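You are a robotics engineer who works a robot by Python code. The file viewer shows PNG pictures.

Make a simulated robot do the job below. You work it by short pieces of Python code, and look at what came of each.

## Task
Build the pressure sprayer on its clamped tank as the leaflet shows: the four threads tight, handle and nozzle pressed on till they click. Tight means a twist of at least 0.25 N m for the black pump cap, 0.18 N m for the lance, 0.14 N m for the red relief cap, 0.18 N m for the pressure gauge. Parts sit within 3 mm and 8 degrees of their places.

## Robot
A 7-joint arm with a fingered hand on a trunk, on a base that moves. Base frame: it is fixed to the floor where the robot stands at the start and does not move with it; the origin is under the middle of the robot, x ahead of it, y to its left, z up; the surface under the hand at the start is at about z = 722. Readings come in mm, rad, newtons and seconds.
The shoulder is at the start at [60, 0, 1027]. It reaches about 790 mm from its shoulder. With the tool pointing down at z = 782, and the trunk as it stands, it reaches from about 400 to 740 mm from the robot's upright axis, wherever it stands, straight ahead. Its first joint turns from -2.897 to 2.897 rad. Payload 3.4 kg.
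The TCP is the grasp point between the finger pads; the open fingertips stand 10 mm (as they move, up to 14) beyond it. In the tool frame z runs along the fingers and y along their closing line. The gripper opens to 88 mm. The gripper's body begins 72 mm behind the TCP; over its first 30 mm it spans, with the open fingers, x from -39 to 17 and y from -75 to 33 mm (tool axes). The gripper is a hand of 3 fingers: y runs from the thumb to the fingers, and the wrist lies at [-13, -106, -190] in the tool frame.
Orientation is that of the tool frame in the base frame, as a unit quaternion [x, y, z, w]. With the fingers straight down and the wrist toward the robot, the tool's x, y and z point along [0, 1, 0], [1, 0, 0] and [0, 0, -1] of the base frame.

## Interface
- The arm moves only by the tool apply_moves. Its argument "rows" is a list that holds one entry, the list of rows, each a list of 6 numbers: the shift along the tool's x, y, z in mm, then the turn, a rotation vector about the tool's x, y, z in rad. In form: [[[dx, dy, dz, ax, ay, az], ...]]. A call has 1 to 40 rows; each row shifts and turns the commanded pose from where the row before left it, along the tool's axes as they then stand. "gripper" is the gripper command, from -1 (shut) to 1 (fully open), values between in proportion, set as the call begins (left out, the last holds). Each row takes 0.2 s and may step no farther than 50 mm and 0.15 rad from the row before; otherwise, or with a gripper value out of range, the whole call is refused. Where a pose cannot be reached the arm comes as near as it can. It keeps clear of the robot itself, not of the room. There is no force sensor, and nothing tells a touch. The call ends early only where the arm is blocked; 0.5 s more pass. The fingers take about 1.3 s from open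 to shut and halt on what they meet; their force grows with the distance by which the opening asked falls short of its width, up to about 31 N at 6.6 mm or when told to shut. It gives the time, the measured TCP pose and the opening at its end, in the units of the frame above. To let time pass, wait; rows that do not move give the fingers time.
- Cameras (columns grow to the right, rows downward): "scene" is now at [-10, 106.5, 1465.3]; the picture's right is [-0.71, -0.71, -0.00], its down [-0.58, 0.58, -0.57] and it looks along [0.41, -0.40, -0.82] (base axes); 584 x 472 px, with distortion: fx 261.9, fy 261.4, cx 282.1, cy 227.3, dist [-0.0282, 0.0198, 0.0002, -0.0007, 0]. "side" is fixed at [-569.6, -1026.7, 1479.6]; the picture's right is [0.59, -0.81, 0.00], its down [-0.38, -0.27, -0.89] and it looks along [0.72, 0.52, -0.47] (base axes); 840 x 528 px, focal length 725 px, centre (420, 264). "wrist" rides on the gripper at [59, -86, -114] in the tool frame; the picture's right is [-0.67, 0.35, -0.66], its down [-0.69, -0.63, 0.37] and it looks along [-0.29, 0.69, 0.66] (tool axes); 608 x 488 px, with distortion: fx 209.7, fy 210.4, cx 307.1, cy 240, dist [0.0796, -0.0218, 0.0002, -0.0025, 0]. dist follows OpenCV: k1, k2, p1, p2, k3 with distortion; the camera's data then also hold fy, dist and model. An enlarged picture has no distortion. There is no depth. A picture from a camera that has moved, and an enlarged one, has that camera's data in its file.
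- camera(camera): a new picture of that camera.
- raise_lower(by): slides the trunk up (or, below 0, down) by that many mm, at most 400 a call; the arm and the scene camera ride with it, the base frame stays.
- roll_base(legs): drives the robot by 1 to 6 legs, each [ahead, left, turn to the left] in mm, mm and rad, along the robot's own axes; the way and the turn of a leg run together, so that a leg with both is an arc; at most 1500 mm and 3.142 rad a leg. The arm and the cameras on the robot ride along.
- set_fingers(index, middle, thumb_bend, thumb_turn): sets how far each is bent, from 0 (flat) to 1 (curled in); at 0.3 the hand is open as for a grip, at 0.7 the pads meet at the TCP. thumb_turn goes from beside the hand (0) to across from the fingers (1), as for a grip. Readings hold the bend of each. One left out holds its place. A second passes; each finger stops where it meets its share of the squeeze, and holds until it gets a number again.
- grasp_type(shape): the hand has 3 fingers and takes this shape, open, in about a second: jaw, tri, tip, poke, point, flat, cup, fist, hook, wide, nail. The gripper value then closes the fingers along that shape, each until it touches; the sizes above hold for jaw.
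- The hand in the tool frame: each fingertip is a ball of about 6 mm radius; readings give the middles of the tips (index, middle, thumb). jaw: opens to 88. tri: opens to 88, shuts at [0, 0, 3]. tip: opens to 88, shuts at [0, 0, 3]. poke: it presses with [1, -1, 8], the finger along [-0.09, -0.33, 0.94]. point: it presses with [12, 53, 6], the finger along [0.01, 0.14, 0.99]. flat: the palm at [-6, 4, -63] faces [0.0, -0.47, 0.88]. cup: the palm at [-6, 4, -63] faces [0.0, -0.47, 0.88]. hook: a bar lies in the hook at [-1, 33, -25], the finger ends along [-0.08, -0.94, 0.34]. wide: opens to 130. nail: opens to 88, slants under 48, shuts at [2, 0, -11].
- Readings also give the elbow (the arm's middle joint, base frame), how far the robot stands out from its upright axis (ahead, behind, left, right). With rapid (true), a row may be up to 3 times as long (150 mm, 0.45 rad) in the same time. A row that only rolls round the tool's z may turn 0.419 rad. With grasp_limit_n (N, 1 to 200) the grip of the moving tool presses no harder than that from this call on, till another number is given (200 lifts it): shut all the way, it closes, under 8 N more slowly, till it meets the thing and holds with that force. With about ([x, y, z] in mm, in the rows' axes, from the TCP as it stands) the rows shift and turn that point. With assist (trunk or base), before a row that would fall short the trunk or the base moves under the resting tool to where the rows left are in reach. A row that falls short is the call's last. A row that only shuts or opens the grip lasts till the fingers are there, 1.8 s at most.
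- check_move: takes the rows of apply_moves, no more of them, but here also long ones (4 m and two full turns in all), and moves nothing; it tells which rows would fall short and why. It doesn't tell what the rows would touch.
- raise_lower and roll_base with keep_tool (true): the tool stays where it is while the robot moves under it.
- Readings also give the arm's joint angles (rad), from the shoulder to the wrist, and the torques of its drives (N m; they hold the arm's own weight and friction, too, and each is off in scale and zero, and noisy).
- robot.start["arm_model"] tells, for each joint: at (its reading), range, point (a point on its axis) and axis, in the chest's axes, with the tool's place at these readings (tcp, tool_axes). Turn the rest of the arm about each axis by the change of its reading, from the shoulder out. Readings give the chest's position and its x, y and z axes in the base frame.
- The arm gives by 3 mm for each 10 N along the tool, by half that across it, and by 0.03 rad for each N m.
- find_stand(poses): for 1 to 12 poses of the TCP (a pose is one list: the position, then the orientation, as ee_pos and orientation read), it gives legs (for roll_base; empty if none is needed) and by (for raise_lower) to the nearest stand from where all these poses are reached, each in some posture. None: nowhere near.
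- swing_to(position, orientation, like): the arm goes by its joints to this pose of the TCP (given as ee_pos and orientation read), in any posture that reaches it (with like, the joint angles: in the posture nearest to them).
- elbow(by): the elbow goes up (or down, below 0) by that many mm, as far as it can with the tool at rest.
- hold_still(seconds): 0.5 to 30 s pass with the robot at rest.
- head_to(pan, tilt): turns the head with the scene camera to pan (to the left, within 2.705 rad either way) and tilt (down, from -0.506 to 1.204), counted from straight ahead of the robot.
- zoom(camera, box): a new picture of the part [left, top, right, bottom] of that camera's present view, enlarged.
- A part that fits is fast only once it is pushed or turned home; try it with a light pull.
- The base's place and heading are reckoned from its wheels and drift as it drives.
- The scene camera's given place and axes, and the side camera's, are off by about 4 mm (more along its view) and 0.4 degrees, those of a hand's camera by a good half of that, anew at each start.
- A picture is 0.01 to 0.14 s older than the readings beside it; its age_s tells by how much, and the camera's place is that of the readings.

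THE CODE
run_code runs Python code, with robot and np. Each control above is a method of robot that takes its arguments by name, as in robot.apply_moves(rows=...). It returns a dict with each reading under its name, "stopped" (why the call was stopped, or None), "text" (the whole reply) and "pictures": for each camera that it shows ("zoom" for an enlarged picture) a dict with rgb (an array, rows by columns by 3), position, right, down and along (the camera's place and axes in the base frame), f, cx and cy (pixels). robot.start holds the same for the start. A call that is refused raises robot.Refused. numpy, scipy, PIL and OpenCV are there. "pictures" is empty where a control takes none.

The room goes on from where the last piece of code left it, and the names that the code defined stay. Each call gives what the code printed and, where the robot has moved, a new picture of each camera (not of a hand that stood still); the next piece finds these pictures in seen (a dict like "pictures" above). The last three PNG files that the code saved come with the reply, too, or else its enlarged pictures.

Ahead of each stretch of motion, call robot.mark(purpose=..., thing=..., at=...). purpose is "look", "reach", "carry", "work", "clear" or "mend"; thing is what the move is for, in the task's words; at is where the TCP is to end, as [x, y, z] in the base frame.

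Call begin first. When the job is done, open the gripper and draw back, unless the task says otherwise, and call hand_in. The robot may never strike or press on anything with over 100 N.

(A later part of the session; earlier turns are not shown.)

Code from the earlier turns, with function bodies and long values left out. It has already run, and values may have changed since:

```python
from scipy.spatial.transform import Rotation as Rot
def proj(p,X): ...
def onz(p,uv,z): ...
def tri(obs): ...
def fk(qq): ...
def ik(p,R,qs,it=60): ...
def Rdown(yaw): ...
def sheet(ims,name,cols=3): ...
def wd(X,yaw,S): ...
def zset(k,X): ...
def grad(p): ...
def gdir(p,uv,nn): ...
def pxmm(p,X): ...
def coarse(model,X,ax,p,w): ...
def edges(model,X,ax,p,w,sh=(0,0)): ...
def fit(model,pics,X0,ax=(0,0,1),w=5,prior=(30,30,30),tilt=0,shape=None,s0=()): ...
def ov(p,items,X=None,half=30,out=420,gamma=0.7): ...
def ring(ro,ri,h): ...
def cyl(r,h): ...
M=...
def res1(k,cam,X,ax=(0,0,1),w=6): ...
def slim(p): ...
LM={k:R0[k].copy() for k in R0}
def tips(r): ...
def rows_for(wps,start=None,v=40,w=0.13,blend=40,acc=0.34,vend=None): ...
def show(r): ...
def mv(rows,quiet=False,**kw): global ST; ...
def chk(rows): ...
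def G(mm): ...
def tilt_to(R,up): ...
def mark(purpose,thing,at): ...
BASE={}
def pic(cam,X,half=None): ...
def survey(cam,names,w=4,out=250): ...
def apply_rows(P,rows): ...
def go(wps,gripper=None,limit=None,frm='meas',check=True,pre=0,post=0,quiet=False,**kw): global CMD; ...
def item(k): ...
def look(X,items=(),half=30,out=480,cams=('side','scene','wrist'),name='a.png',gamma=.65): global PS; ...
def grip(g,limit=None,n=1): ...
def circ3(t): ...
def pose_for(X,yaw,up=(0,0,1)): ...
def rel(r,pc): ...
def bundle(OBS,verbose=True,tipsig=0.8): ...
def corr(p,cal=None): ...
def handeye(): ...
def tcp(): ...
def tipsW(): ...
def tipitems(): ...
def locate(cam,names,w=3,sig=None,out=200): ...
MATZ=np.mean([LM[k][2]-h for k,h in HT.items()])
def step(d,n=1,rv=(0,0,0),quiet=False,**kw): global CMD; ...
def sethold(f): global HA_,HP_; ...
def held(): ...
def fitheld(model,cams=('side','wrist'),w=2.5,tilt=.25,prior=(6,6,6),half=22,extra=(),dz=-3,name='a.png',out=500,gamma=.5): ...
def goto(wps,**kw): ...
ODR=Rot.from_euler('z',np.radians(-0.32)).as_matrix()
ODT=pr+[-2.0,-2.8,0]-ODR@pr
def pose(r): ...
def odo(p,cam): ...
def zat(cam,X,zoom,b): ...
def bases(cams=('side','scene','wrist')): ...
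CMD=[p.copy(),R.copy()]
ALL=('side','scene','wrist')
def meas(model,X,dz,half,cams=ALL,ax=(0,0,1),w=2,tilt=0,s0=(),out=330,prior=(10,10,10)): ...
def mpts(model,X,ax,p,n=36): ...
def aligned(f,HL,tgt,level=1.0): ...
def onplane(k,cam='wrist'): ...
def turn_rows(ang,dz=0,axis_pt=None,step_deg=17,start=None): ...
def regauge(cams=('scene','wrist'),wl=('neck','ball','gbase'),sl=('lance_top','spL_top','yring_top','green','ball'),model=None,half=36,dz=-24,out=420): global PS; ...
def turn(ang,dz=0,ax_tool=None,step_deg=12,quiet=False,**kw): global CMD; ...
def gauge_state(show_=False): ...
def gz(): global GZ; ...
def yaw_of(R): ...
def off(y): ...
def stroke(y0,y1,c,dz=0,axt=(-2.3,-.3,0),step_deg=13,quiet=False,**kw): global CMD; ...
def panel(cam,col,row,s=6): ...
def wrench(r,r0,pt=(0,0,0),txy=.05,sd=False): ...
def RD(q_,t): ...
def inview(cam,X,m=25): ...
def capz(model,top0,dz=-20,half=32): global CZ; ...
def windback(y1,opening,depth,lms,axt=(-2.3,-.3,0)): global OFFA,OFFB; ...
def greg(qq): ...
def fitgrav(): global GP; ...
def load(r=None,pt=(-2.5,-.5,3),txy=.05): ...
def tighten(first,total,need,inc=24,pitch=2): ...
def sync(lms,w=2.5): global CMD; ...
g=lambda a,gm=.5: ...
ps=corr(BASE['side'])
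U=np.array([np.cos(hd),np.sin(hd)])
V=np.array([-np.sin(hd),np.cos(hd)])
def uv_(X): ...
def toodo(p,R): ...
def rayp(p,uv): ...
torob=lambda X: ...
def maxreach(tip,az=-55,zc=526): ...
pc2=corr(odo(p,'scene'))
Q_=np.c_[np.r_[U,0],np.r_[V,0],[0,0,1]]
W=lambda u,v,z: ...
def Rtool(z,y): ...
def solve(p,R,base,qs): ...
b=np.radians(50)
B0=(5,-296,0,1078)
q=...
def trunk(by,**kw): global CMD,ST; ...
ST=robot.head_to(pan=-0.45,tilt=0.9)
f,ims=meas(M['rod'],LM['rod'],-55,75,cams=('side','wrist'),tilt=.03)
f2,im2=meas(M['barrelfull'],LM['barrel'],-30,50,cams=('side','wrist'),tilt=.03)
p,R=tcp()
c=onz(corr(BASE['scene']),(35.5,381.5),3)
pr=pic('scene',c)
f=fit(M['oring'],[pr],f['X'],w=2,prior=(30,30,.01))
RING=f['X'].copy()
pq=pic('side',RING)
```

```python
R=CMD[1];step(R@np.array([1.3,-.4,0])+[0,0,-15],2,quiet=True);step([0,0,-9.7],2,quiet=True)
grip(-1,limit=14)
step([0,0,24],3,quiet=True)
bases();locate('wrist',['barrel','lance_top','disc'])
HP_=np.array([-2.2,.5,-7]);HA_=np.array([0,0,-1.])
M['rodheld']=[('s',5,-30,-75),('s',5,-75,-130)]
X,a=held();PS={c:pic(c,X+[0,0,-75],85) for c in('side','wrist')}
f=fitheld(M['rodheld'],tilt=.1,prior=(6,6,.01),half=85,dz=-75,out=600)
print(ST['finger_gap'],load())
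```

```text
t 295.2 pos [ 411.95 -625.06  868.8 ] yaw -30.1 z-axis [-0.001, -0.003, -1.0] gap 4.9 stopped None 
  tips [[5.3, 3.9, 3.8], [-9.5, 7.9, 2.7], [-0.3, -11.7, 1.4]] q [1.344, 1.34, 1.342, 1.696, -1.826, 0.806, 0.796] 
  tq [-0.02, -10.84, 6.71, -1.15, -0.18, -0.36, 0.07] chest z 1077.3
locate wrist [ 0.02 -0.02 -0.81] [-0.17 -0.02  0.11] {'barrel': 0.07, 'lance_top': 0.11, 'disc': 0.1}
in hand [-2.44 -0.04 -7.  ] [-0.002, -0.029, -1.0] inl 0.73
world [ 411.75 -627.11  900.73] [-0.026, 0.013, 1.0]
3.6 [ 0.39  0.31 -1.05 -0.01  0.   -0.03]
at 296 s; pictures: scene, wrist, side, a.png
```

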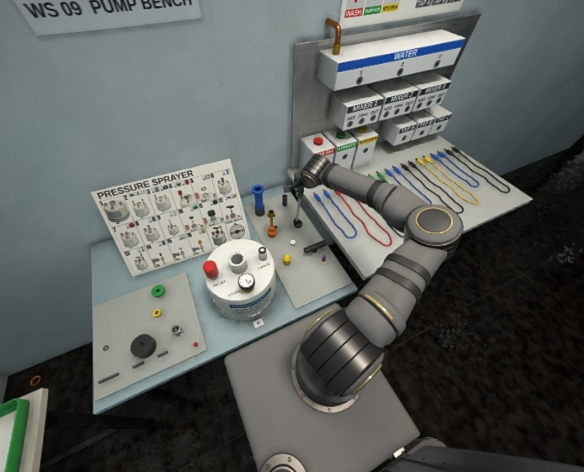

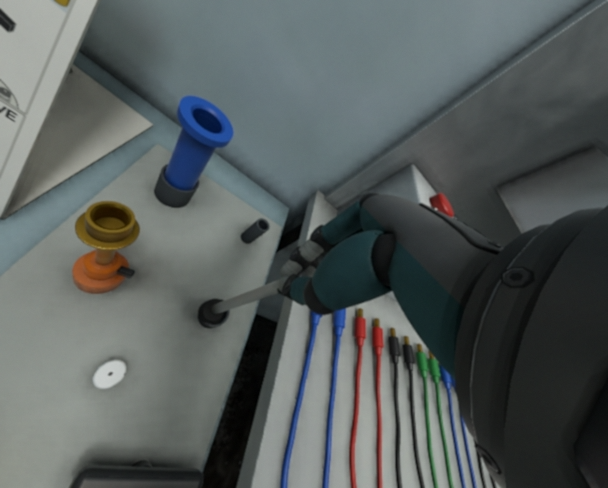

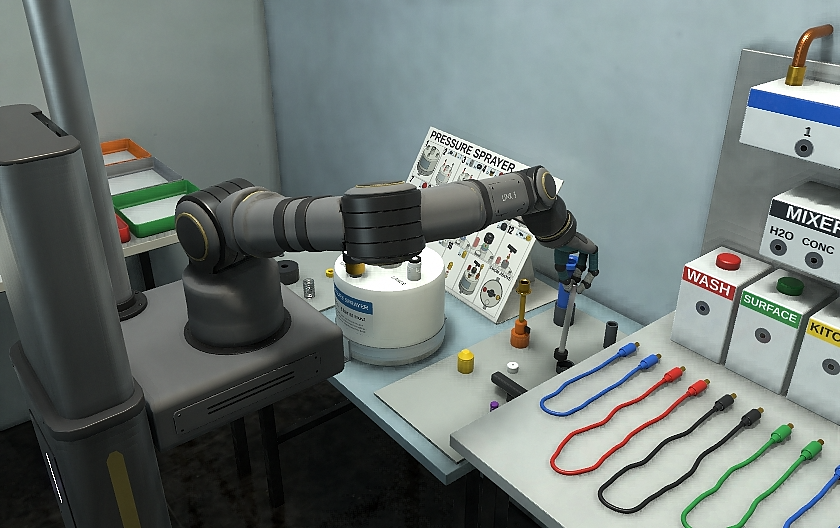

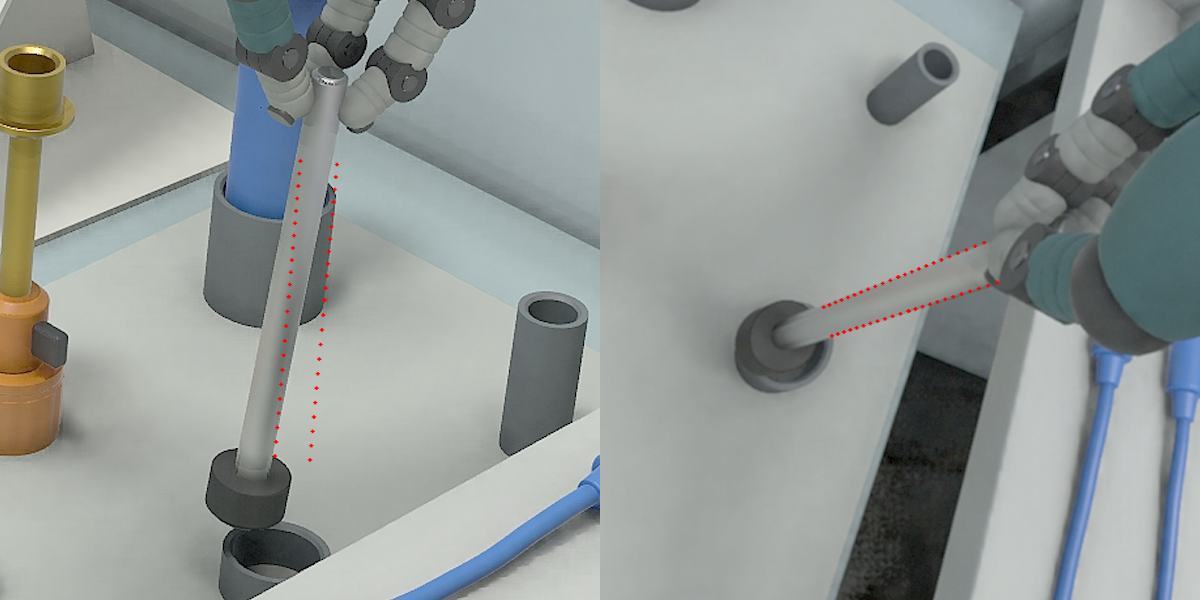

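```python
def rodm(r,h,L=149.5):return [('s',5,-22,-75),('s',5,-75,-128),('s',r,-L+h-1,-L+1),('c',r,-L+h,(-130,130)),('c',r,-L+.5,'n')]
k=170/600;ps_=PS['side']
def cpx(p,X,half,out,q):
    c=proj(p,X)[0];s=half*pxmm(p,X)*2/out;return c+(np.array(q)-out/2)*s
Xc=f['X']+[0,0,-75]
top,e1=tri([(PS['side'],cpx(PS['side'],Xc,85,600,(331,74))),(PS['wrist'],proj(PS['wrist'],f['X'])[0])]) if 0 else (f['X'],0)
pt=tri([(PS['side'],cpx(PS['side'],Xc,85,600,(251,470))),(PS['wrist'],cpx(PS['wrist'],Xc,85,600,(188,333)))]);print(pt)
pt=np.array(pt[0] if isinstance(pt,tuple) else pt);ax=top-pt;ax/=np.linalg.norm(ax)
f=fit(rodm,[PS['side'],PS['wrist']],pt+ax*135.5,ax,w=3,tilt=.1,prior=(6,6,3),s0=(11.5,14));f=fit(rodm,[PS['side'],PS['wrist']],f['X'],f['ax'],w=1,tilt=.1,prior=(6,6,3),s0=f['s'])
print(f['X'],f['ax'].round(3).tolist(),f['s']);sethold(f);M['rodfull']=f['model']
sheet([ov(PS[c],f,Xc,85,600,.5) for c in('side','wrist')],'a.png');print(ST['fingertips'])
```

```text
(array([ 411.23, -618.29,  764.35]), [np.float64(0.020037316138227547), np.float64(0.02003731613846057)])
[ 411.76 -628.51  900.42] [0.005, -0.074, 0.997] [11.64 12.73]
in hand [-3.65  0.68 -6.69] [-0.061, 0.042, -0.997] inl 0.83
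[[4.5, 1.8, 2.5], [-9.2, 7.8, 3.9], [1.3, -7.3, 2.0]]
at 296 s; pictures: a.png
```

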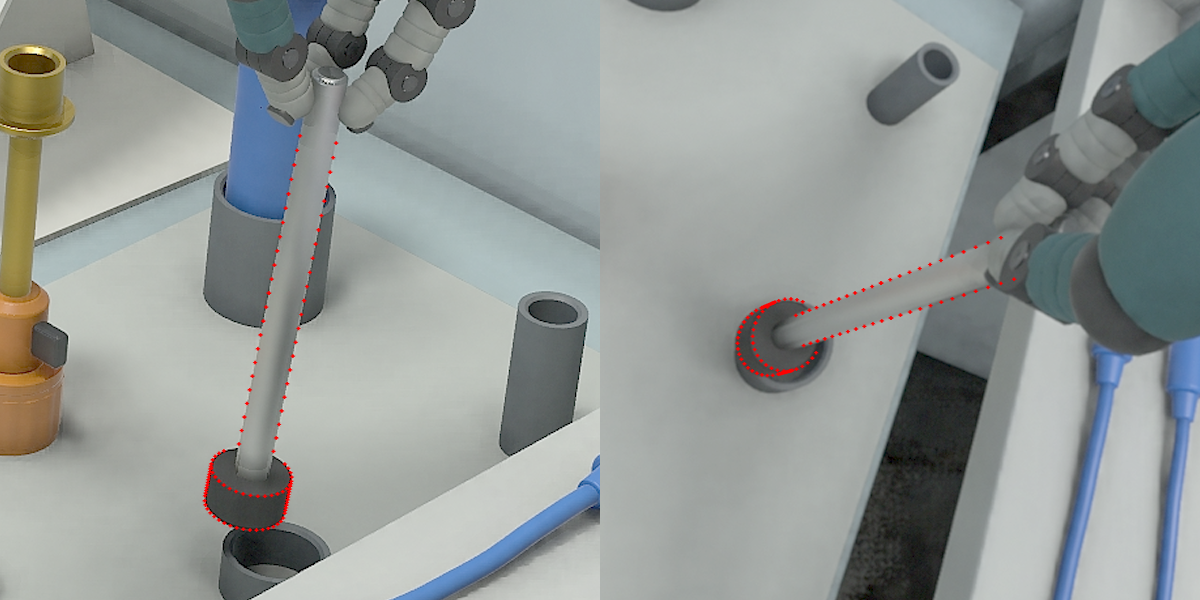

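```python
for i in range(3):
    r=robot.camera(camera='wrist');print({k:r.get(k) for k in('time','fingertips','bend','finger_gap')})
print(ST['bend'],ST['time'])
p,R=tcp();X=p
look(X,[],half=28,out=560,cams=('side','wrist'))
```

```text
{'time': None, 'fingertips': None, 'bend': None, 'finger_gap': None}
{'time': None, 'fingertips': None, 'bend': None, 'finger_gap': None}
{'time': None, 'fingertips': None, 'bend': None, 'finger_gap': None}
[0.72, 0.68, 0.68, 1.0] 296.4
at 296 s; pictures: a.png
```

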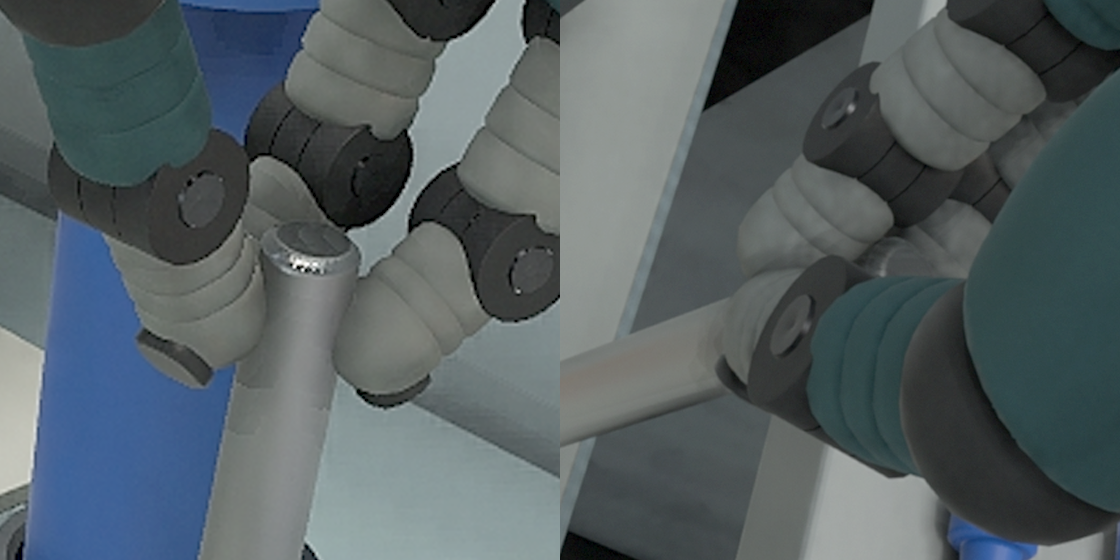

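```python
tgt=LM['barrel'].copy();HL=149.5
pa,Ra=pose_for(tgt+[0,0,HL+9],-30);p,R=tcp()
goto([(p+[15,8,135],Ra),(pa+[-8,-4,12],Ra),(pa,Ra)],blend=[50,8,0],v=34,vend=.2,post=1)
bases();locate('wrist',['lance_top','disc','nozzle','red_in','neck','barrel'])
X,a=held();PS={c:pic(c,X+[0,0,-85],95) for c in('side','wrist')}
f=fitheld(M['rodfull'],tilt=.1,prior=(6,6,3),half=95,dz=-85,out=600,extra=[item('barrel')],w=4)
print('bottom-target',f['X']-f['ax']*HL-tgt)
```

```text
t 299.1 pos [ 558.46 -551.58 1011.2 ] yaw -30.1 z-axis [0.006, -0.07, -0.998] gap 2.9 stopped None 
  tips [[5.3, 1.0, 2.1], [-11.1, 7.2, 3.3], [1.3, -5.9, 2.1]] q [0.735, 1.204, 1.436, 1.1, -1.649, 1.1, 0.693] 
  tq [0.23, -13.16, 5.26, -1.62, -0.36, -0.51, 0.11] chest z 1077.2
  rows 12 meas-goal [0.58 1.85 0.69] [ 0.18 -0.02 -0.16] meas-cmd [0.58 1.85 0.69] [ 0.18 -0.02 -0.16]
locate wrist [-0.04 -0.24  0.05] [-0.05  0.   -0.02] {'barrel': 0.03}
in hand [-4.64  1.58 -6.98] [-0.047, 0.073, -0.996] inl 0.93
world [ 557.82 -555.78 1018.54] [0.033, -0.007, 0.999]
bottom-target [-4.31  0.26  9.4 ]
at 299 s; pictures: scene, wrist, side, a.png
```

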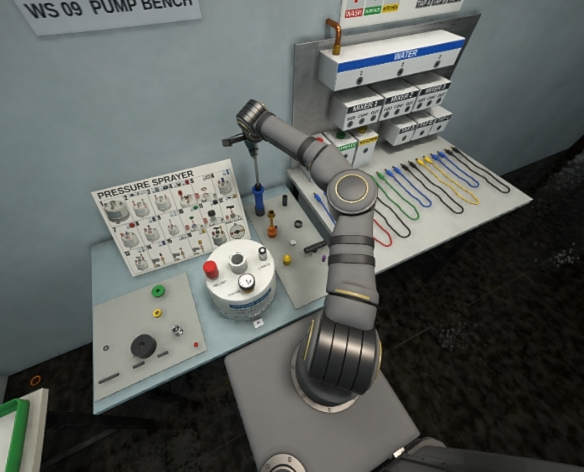

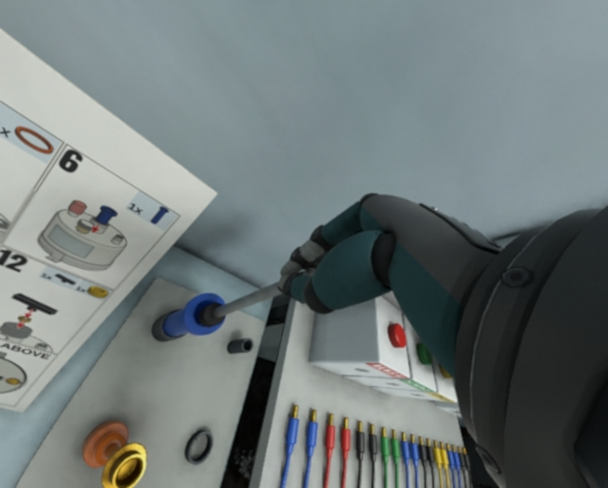

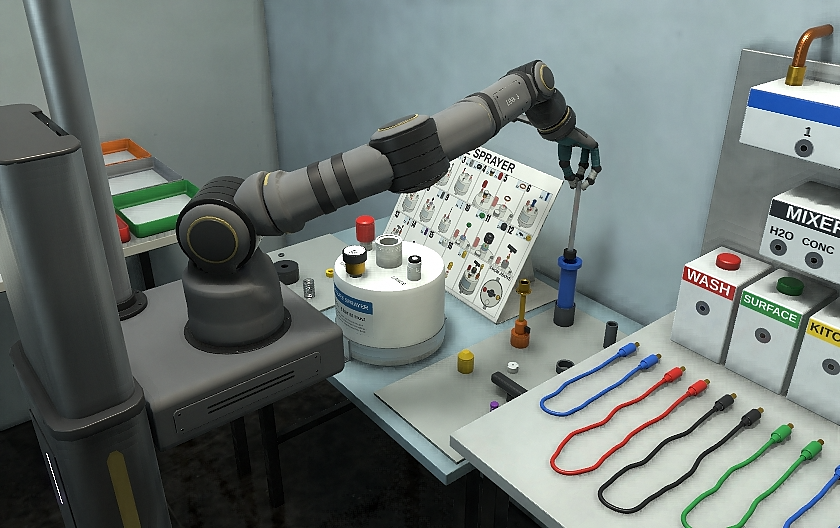

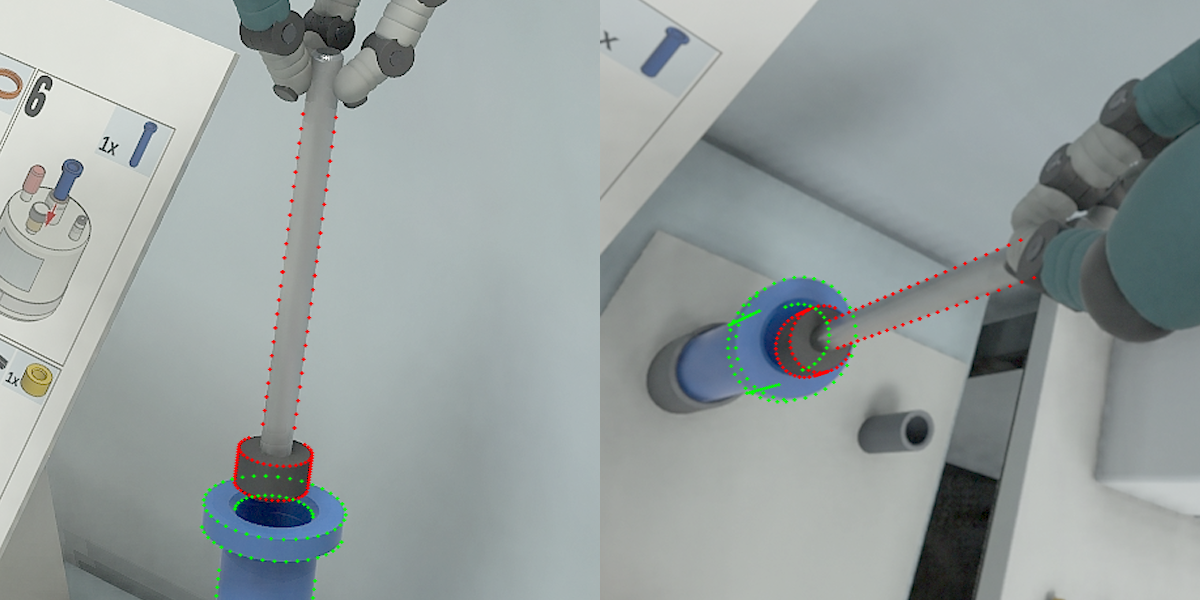

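```python
pa,Ra=aligned(f,HL,tgt+[0.3,0,3])
go([(pa,Ra),(pa+[0,0,-27],Ra)],frm='cmd',v=9,blend=[2,0],acc=.6)
print(load())
bases();X,a=held();look(X+[0,0,-85],[dict(X=X,ax=a,model=M['rodfull']),item('barrel')],half=95,out=500,cams=('side','wrist'))
```

```text
t 300.7 pos [ 558.87 -550.78  977.9 ] yaw -30.0 z-axis [0.032, -0.081, -0.996] gap 4.1 stopped None 
  tips [[5.1, 2.1, 1.9], [-9.7, 7.1, 3.1], [0.2, -6.7, 1.4]] q [0.771, 1.225, 1.379, 1.199, -1.71, 1.011, 0.796] 
  tq [0.13, -13.23, 5.82, -1.94, -0.32, -0.41, 0.05] chest z 1077.2
  rows 5 meas-goal [1.02 1.87 0.7 ] [ 0.02  0.34 -0.05] meas-cmd [1.02 1.87 0.7 ] [ 0.02  0.34 -0.05]
[ 0.1  -0.01 -0.47  0.   -0.   -0.01]
at 301 s; pictures: scene, wrist, side, a.png
```

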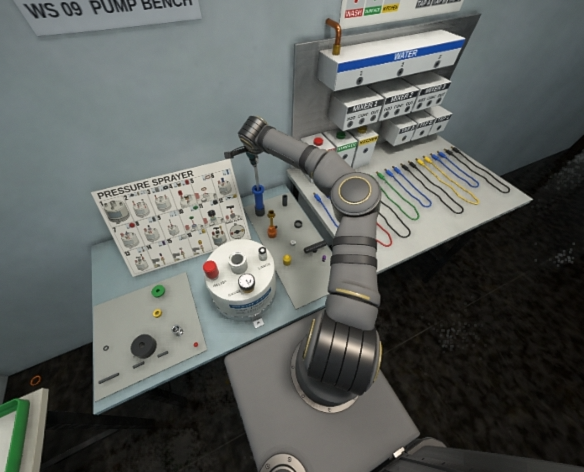

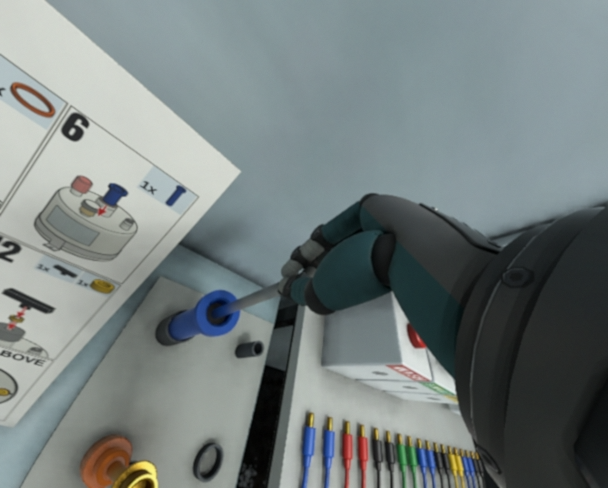

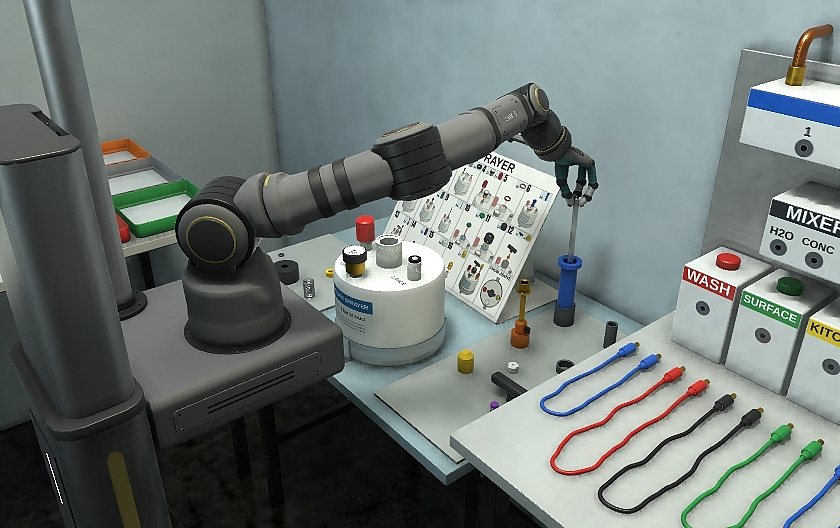

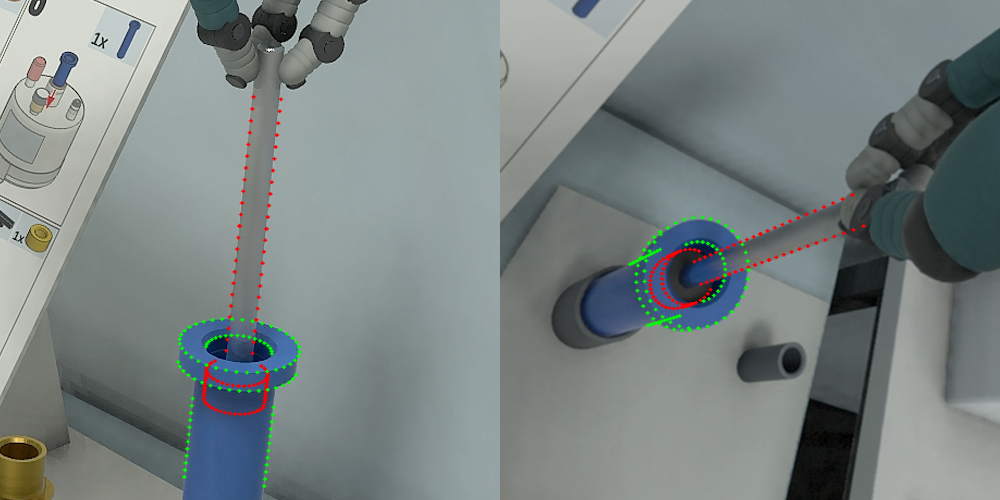

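```python
go([(CMD[0]+[-.7,-.7,-94],CMD[1])],frm='cmd',v=22,vend=.2);print(load())
grip(G(30))
R1=Rtool((np.sin(b),0,-np.cos(b)),(0,1,0))
step([0,0,34],3,quiet=True)
bases();locate('wrist',['lance_top','barrel'])
f,ims=meas([('c',4.2,0,'a'),('s',5,-2,-18)],LM['barrel']+[0,0,22],-15,36,cams=('side','wrist'),w=6,out=450);print('rod over barrel',f['X']-LM['barrel']);sheet(ims,'a.png')
f2,_=meas(M['barrelfull'],LM['barrel'],-30,50,cams=('side','wrist'),tilt=.03)
```

```text
t 302.8 pos [ 557.46 -552.48  884.8 ] yaw -30.0 z-axis [0.035, -0.081, -0.996] gap 0.8 stopped None 
  tips [[5.0, -0.3, 1.7], [-11.4, 7.1, 2.9], [-1.1, -7.7, 2.0]] q [0.768, 1.361, 1.257, 1.251, -1.885, 0.876, 0.948] 
  tq [0.3, -13.18, 5.71, -1.42, -0.38, -0.41, 0.11] chest z 1081.2
  rows 8 meas-goal [0.32 0.87 1.6 ] [-0.02  0.18 -0.05] meas-cmd [0.32 0.87 1.6 ] [-0.02  0.18 -0.05]
[-0.9   0.3   0.59  0.01  0.01  0.04]
t 304.3 pos [ 557.26 -552.38  884.7 ] yaw -30.0 z-axis [0.035, -0.081, -0.996] gap 30.9 stopped None 
  tips [[5.1, 20.5, 3.5], [-8.9, 20.5, 3.7], [-0.2, -22.3, 0.5]] q [0.768, 1.361, 1.257, 1.251, -1.883, 0.876, 0.948] 
  tq [0.06, -13.34, 5.83, -1.61, -0.26, -0.31, 0.08] chest z 1081.2
locate wrist [-0.56  0.03 -0.09] [ 0.01  0.06 -0.01] {'barrel': 0.05}
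[ 556.35 -556.27  889.2 ] [-0.0, -0.0, 1.0] [] inl 0.82
rod over barrel [-0.89 -1.33 29.48]
[ 557.56 -555.33  859.52] [0.0016, -0.0002, 1.0] [] inl 0.79
at 305 s; pictures: scene, wrist, side, a.png
```

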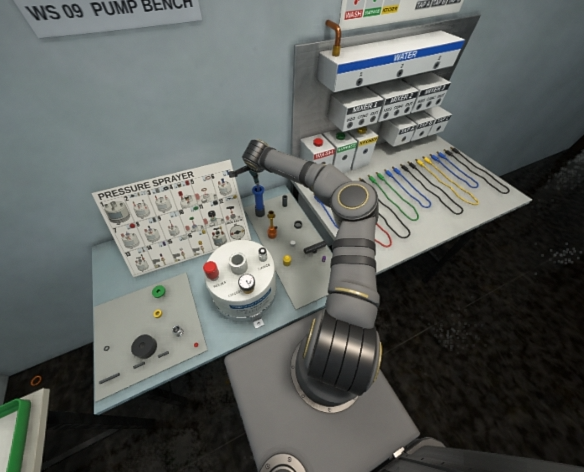

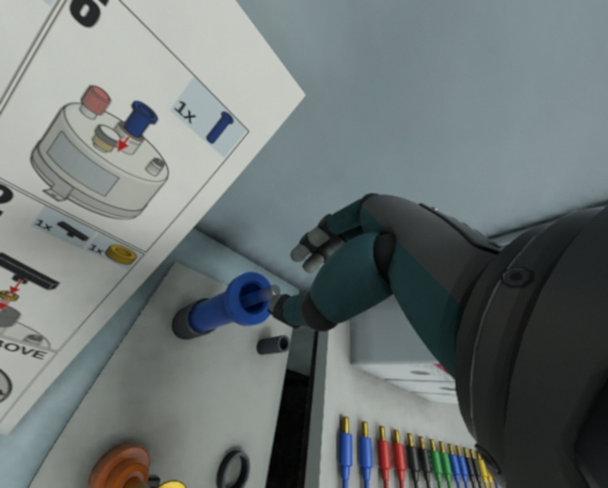

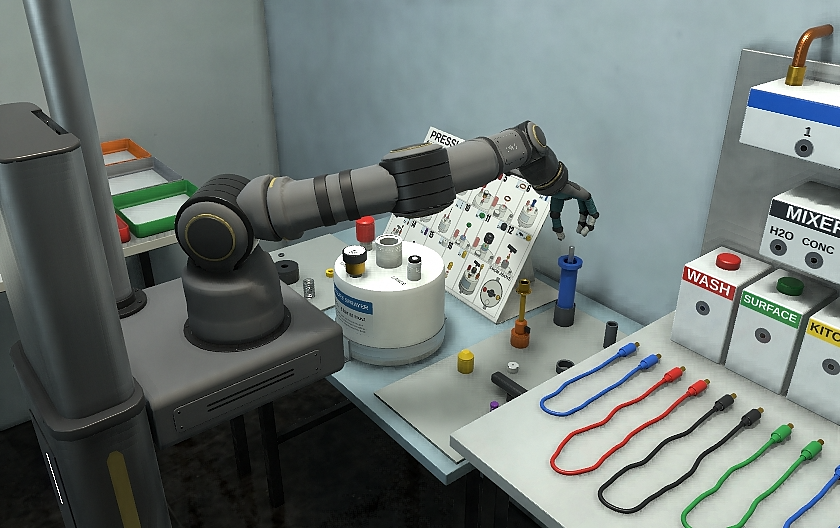

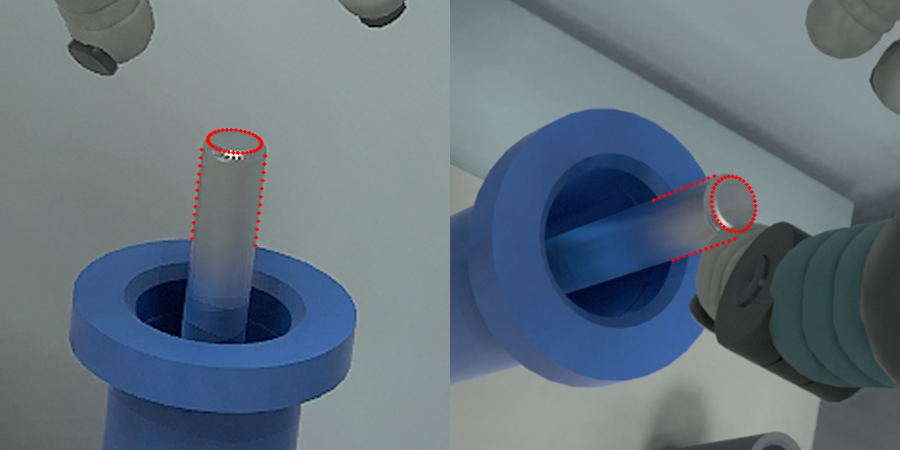

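```python
print('leaflet top corner',uv_(onz(ps,(563,180),993)))
LM['barrel']=(LM['barrel']+f2['X'])/2
B=LM['barrel']+[0,0,-38];pg=B-R1@np.array([-2.2,.5,3]);pre=pg-R1[:,2]*48
Rm=Rot.from_rotvec(Rot.from_matrix(R1@CMD[1].T).as_rotvec()*.62).as_matrix()@CMD[1]
go([(W(622,-402,925),Rm),(pre-R1[:,2]*25,R1),(pre,R1)],frm='cmd',gripper=G(54),limit=20,blend=[30,15,0],w=.14,post=1)
sync(['barrel','lance_top'])
p,R=tcp();print('grasp point in tool',R.T@(B-p))
look(B,[item('barrel')]+tipitems(),half=70,out=500)
```

```text
leaflet top corner [ 712. -333.  993.]
t 309.5 pos [ 517.5  -544.25  853.3 ] yaw 75.1 z-axis [0.737, -0.2, -0.646] gap 51.7 stopped None 
  tips [[5.1, 32.2, 3.2], [-8.5, 32.4, 2.4], [-0.1, -34.4, 1.5]] q [1.176, 1.805, 1.539, 1.342, -0.977, 0.728, -2.114] 
  tq [0.04, -11.43, 6.3, 1.16, 0.38, -0.42, 0.1] chest z 1080.8
  rows 18 meas-goal [-0.65  0.96  0.58] [-0.26  0.31 -0.01] meas-cmd [-0.65  0.96  0.58] [-0.26  0.31 -0.02]
locate wrist [ 0.74 -0.56  1.45] [-0.23 -0.08  0.02] {'barrel': 0.15, 'lance_top': 0.06}
sync [0.09 2.97 0.82] [-0.23  0.32  0.22] vs reading [0.74 2.02 0.24]
grasp point in tool [-2.22 -2.39 52.04]
at 309 s; pictures: scene, wrist, side, a.png
```

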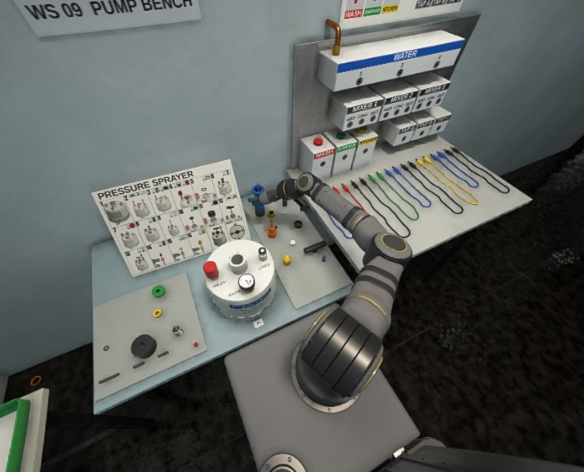

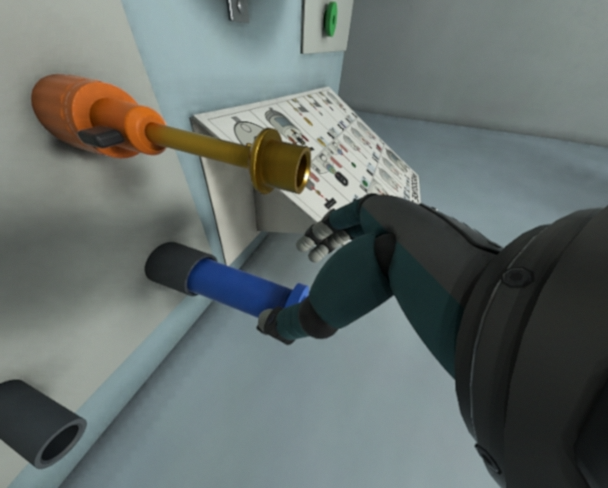

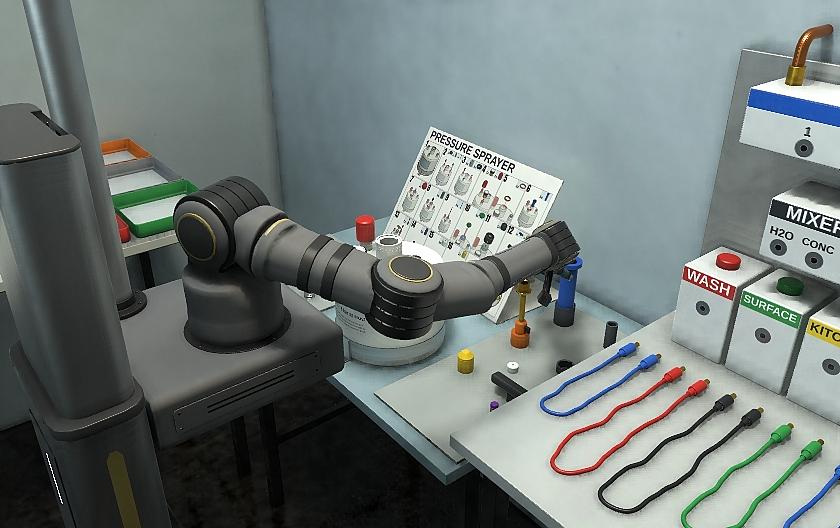

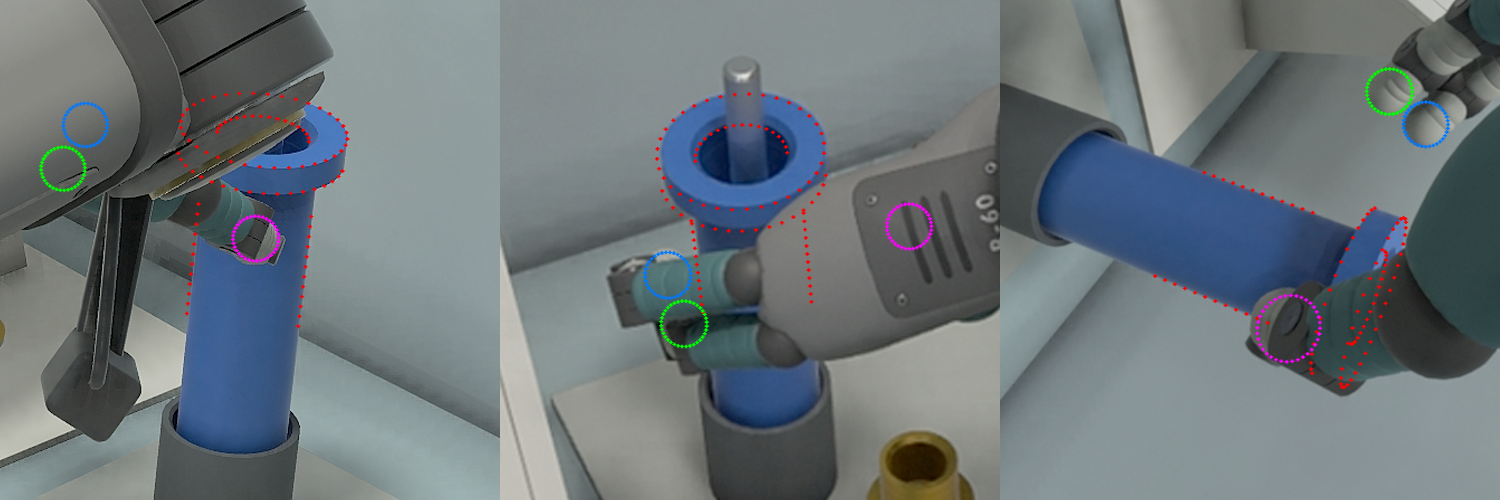

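```python
R=CMD[1];go([(CMD[0]+R@np.array([0,-2.9,8]),R),(CMD[0]+R@np.array([0,-2.9,49]),R)],frm='cmd',v=18,vend=.25,blend=[5,0],quiet=True)
grip(-1,limit=20)
go([(CMD[0]+[0,0,62],R)],frm='cmd',v=16,quiet=True);show(ST);print('elbow',uv_(ODR@ST['elbow']+ODT))
bases();locate('wrist',['lance_top','green'])
HP_=R.T@(LM['barrel']-pg);HA_=R.T@np.array([0,0,1.])
M['barrellong']=[('c',22.7,0,'a'),('c',22.7,-8,'n'),('s',15.5,-55,-95),('s',15.5,-95,-130),('c',15.5,-133,'n')]
X,a=held();PS={c:pic(c,X+[0,0,-60],85) for c in ALL}
f=fitheld(M['barrellong'],cams=ALL,tilt=.15,half=85,dz=-60,w=5)
```

```text
t 312.9 pos [ 553.53 -556.95  821.2 ] yaw 75.0 z-axis [0.736, -0.201, -0.646] gap 25.4 stopped None 
  tips [[4.8, 15.6, 3.1], [-8.9, 16.9, 2.6], [0.2, -19.6, 2.1]] q [0.976, 1.843, 1.555, 1.025, -0.862, 0.766, -2.293] 
  tq [0.13, -13.3, 5.94, 1.0, 0.44, -0.3, 0.05] chest z 1080.4
t 314.5 pos [ 554.03 -557.26  884.1 ] yaw 75.0 z-axis [0.736, -0.201, -0.646] gap 21.7 stopped None 
  tips [[4.5, 15.6, 3.4], [-8.9, 16.9, 2.6], [0.2, -19.6, 2.1]] q [1.014, 1.709, 1.555, 1.119, -0.84, 0.785, -2.169] 
  tq [0.15, -13.91, 6.74, 0.8, 0.54, -0.29, 0.07] chest z 1080.4
elbow [ 232. -501. 1040.]
locate wrist [ 1.02 -0.45 -0.15] [-0.03 -0.02 -0.03] {'lance_top': 0.07}
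in hand [-36.99  -0.6  -19.99] [-0.765, -0.018, -0.644] inl 0.80
world [ 561.92 -559.17  926.12] [-0.001, -0.014, 1.0]
at 315 s; pictures: scene, wrist, side, a.png
```

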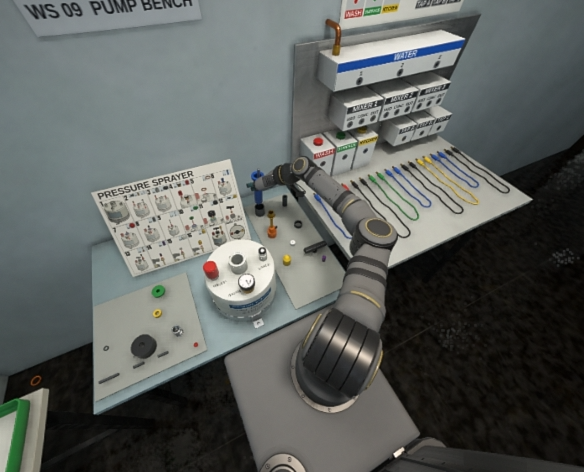

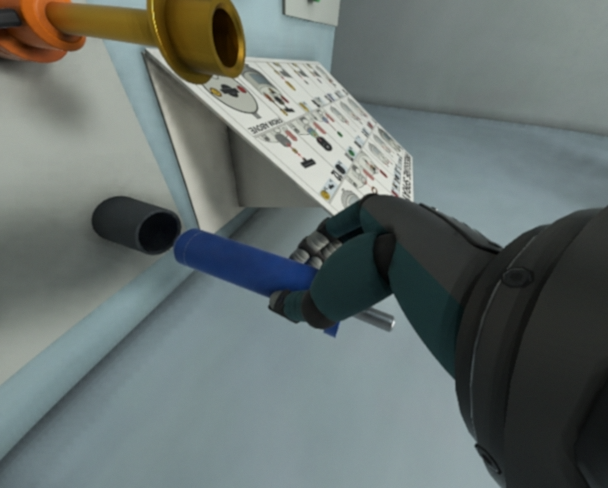

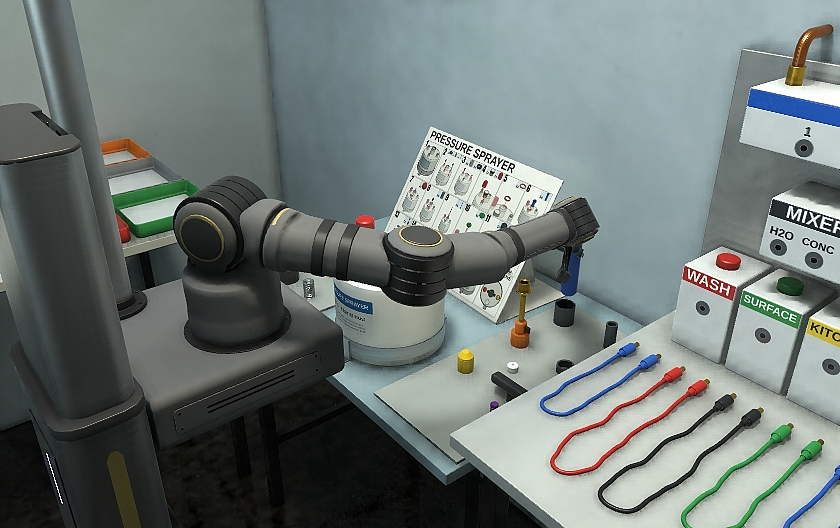

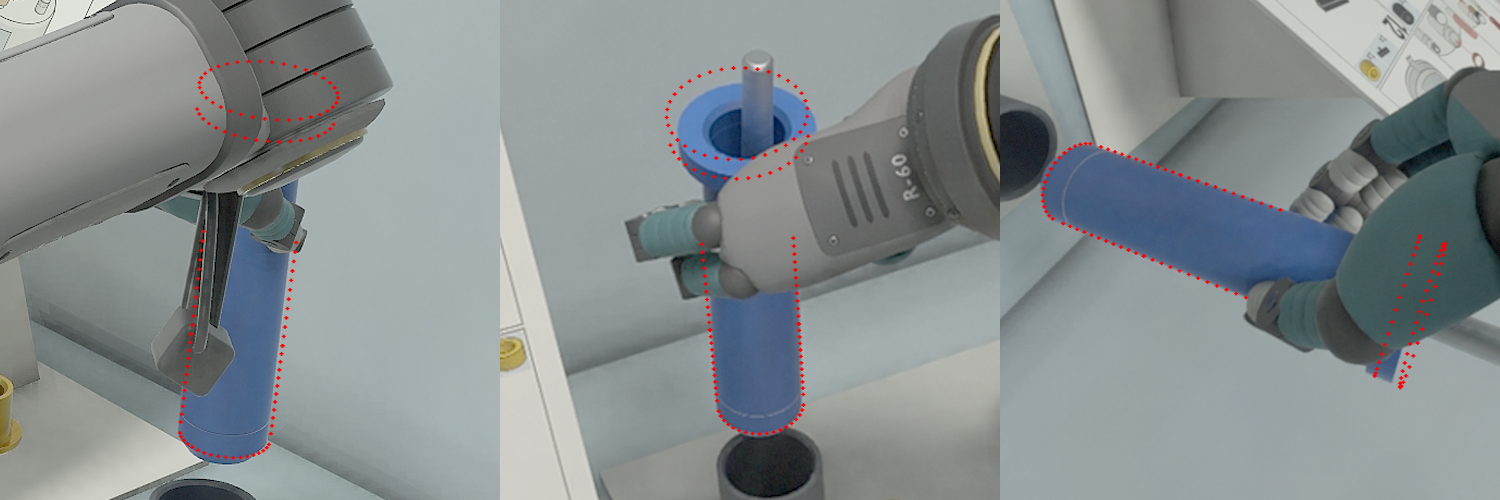

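```python
def barm(L):return {'side':[('s',15.5,-L+45,-L+2),('c',15.5,-L,'n')],'scene':[('c',22.7,0,(40,260)),('c',14.5,0,(60,300)),('s',15.5,-L+45,-L+2),('c',15.5,-L,'n')],'wrist':[('s',15.5,-55,-90),('s',15.5,-90,-L+2),('c',15.5,-L,'n')]}
X=LM['barrel']+[0,0,62.5]
f=fit(barm,[PS[c] for c in ALL],X,(0,0,1),w=3,tilt=.1,prior=(6,6,6),s0=(130,));f=fit(barm,[PS[c] for c in ALL],f['X'],f['ax'],w=1,tilt=.1,prior=(6,6,6),s0=f['s'])
print(f['X'],f['ax'].round(3).tolist(),f['s'],f['inl']);sethold(f)
sheet([ov(PS[c],dict(f,model=f['model'][c]),X+[0,0,-60],85,500,.5) for c in ALL],'a.png')
```

```text
[ 558.13 -559.82  921.28] [-0.038, -0.021, 0.999] [128.72] 0.8418367346938775
in hand [-31.04  -2.19 -19.52] [-0.742, -0.034, -0.67] inl 0.84
at 315 s; pictures: a.png
```

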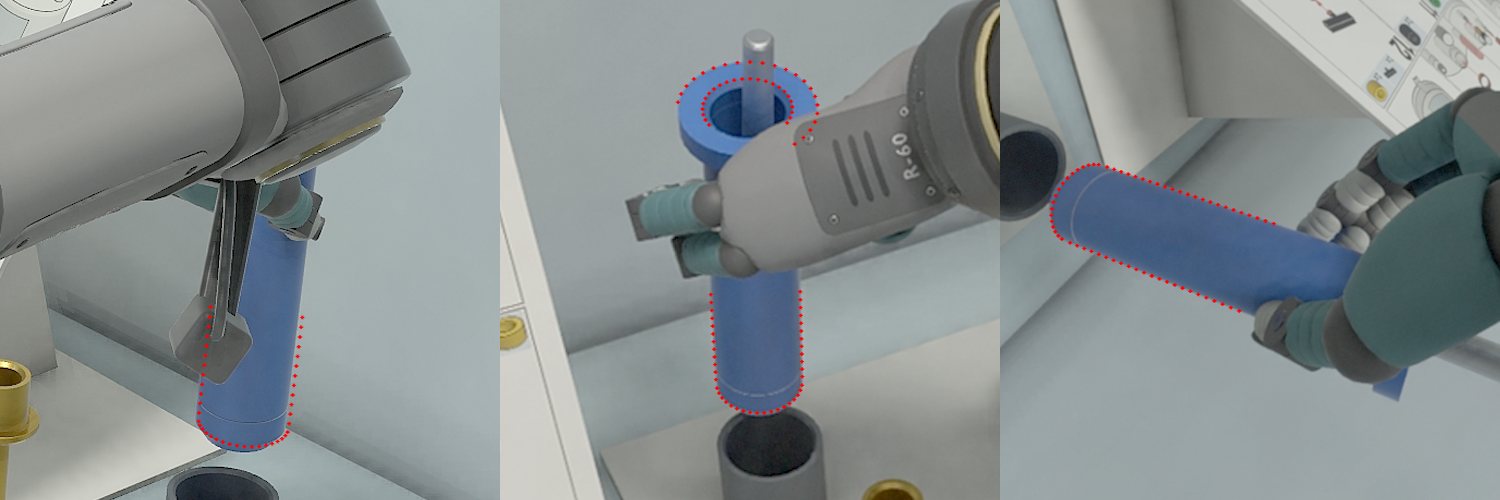

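```python
BL=130.;M['barrellong']=[('c',22.7,0,'a'),('c',22.7,-8,'n'),('s',15.5,-55,-95),('s',15.5,-95,-128),('c',15.5,-BL,'n')]
def rot_to(a,b):
    c=np.cross(a,b);s=np.linalg.norm(c);return Rot.from_rotvec(c/max(s,1e-9)*np.arctan2(s,a@b)).as_matrix()
aL=W(np.cos(.059),0,np.sin(.059))
R0_=Rtool((-np.cos(b),0,-np.sin(b)),(0,1,0));Rl=rot_to(R0_@HA_,aL)@R0_
topL=W(262,-436,MATZ+15.5)+aL*BL
pl=topL-Rl@HP_
goto([(W(665,-405,975),R1),(W(520,-440,955),Rtool((0,0,-1),(0,1,0))),(pl+W(12,0,85),Rl),(pl+[0,0,9],Rl)],blend=[45,60,40,0],w=.13,v=36,vend=.2,post=1)
print('elbow',uv_(ODR@ST['elbow']+ODT))
bases();locate('wrist',['nozzle','neck','gauge_in','lance_top'])
X,a=held();print(uv_(X),Q_.T@a);look(X-a*55,[dict(X=X,ax=a,model=M['barrellong'])],half=110,out=520)
```

```text
t 318.8 pos [ 230.48 -511.95  760.6 ] yaw 77.3 z-axis [-0.61, 0.133, -0.781] gap 19.8 stopped None 
  tips [[7.8, 15.3, 2.5], [-10.6, 17.0, 3.4], [-0.7, -19.6, 2.3]] q [1.086, 1.628, 1.042, 1.161, -0.749, 1.7, -1.463] 
  tq [0.27, -12.42, 4.75, -0.63, 0.4, 0.51, 0.04] chest z 1081.2
  rows 20 meas-goal [-1.13 -2.03 -1.03] [-0.21 -0.02  0.22] meas-cmd [-1.12 -2.03 -1.03] [-0.21 -0.02  0.22]
elbow [ 212. -514. 1050.]
locate wrist [ 3.08 -1.92 -0.14] [-0.06 -0.08  0.03] {'nozzle': 0.08}
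[ 393. -434.  758.] [1.   0.   0.06]
at 319 s; pictures: scene, wrist, side, a.png
```

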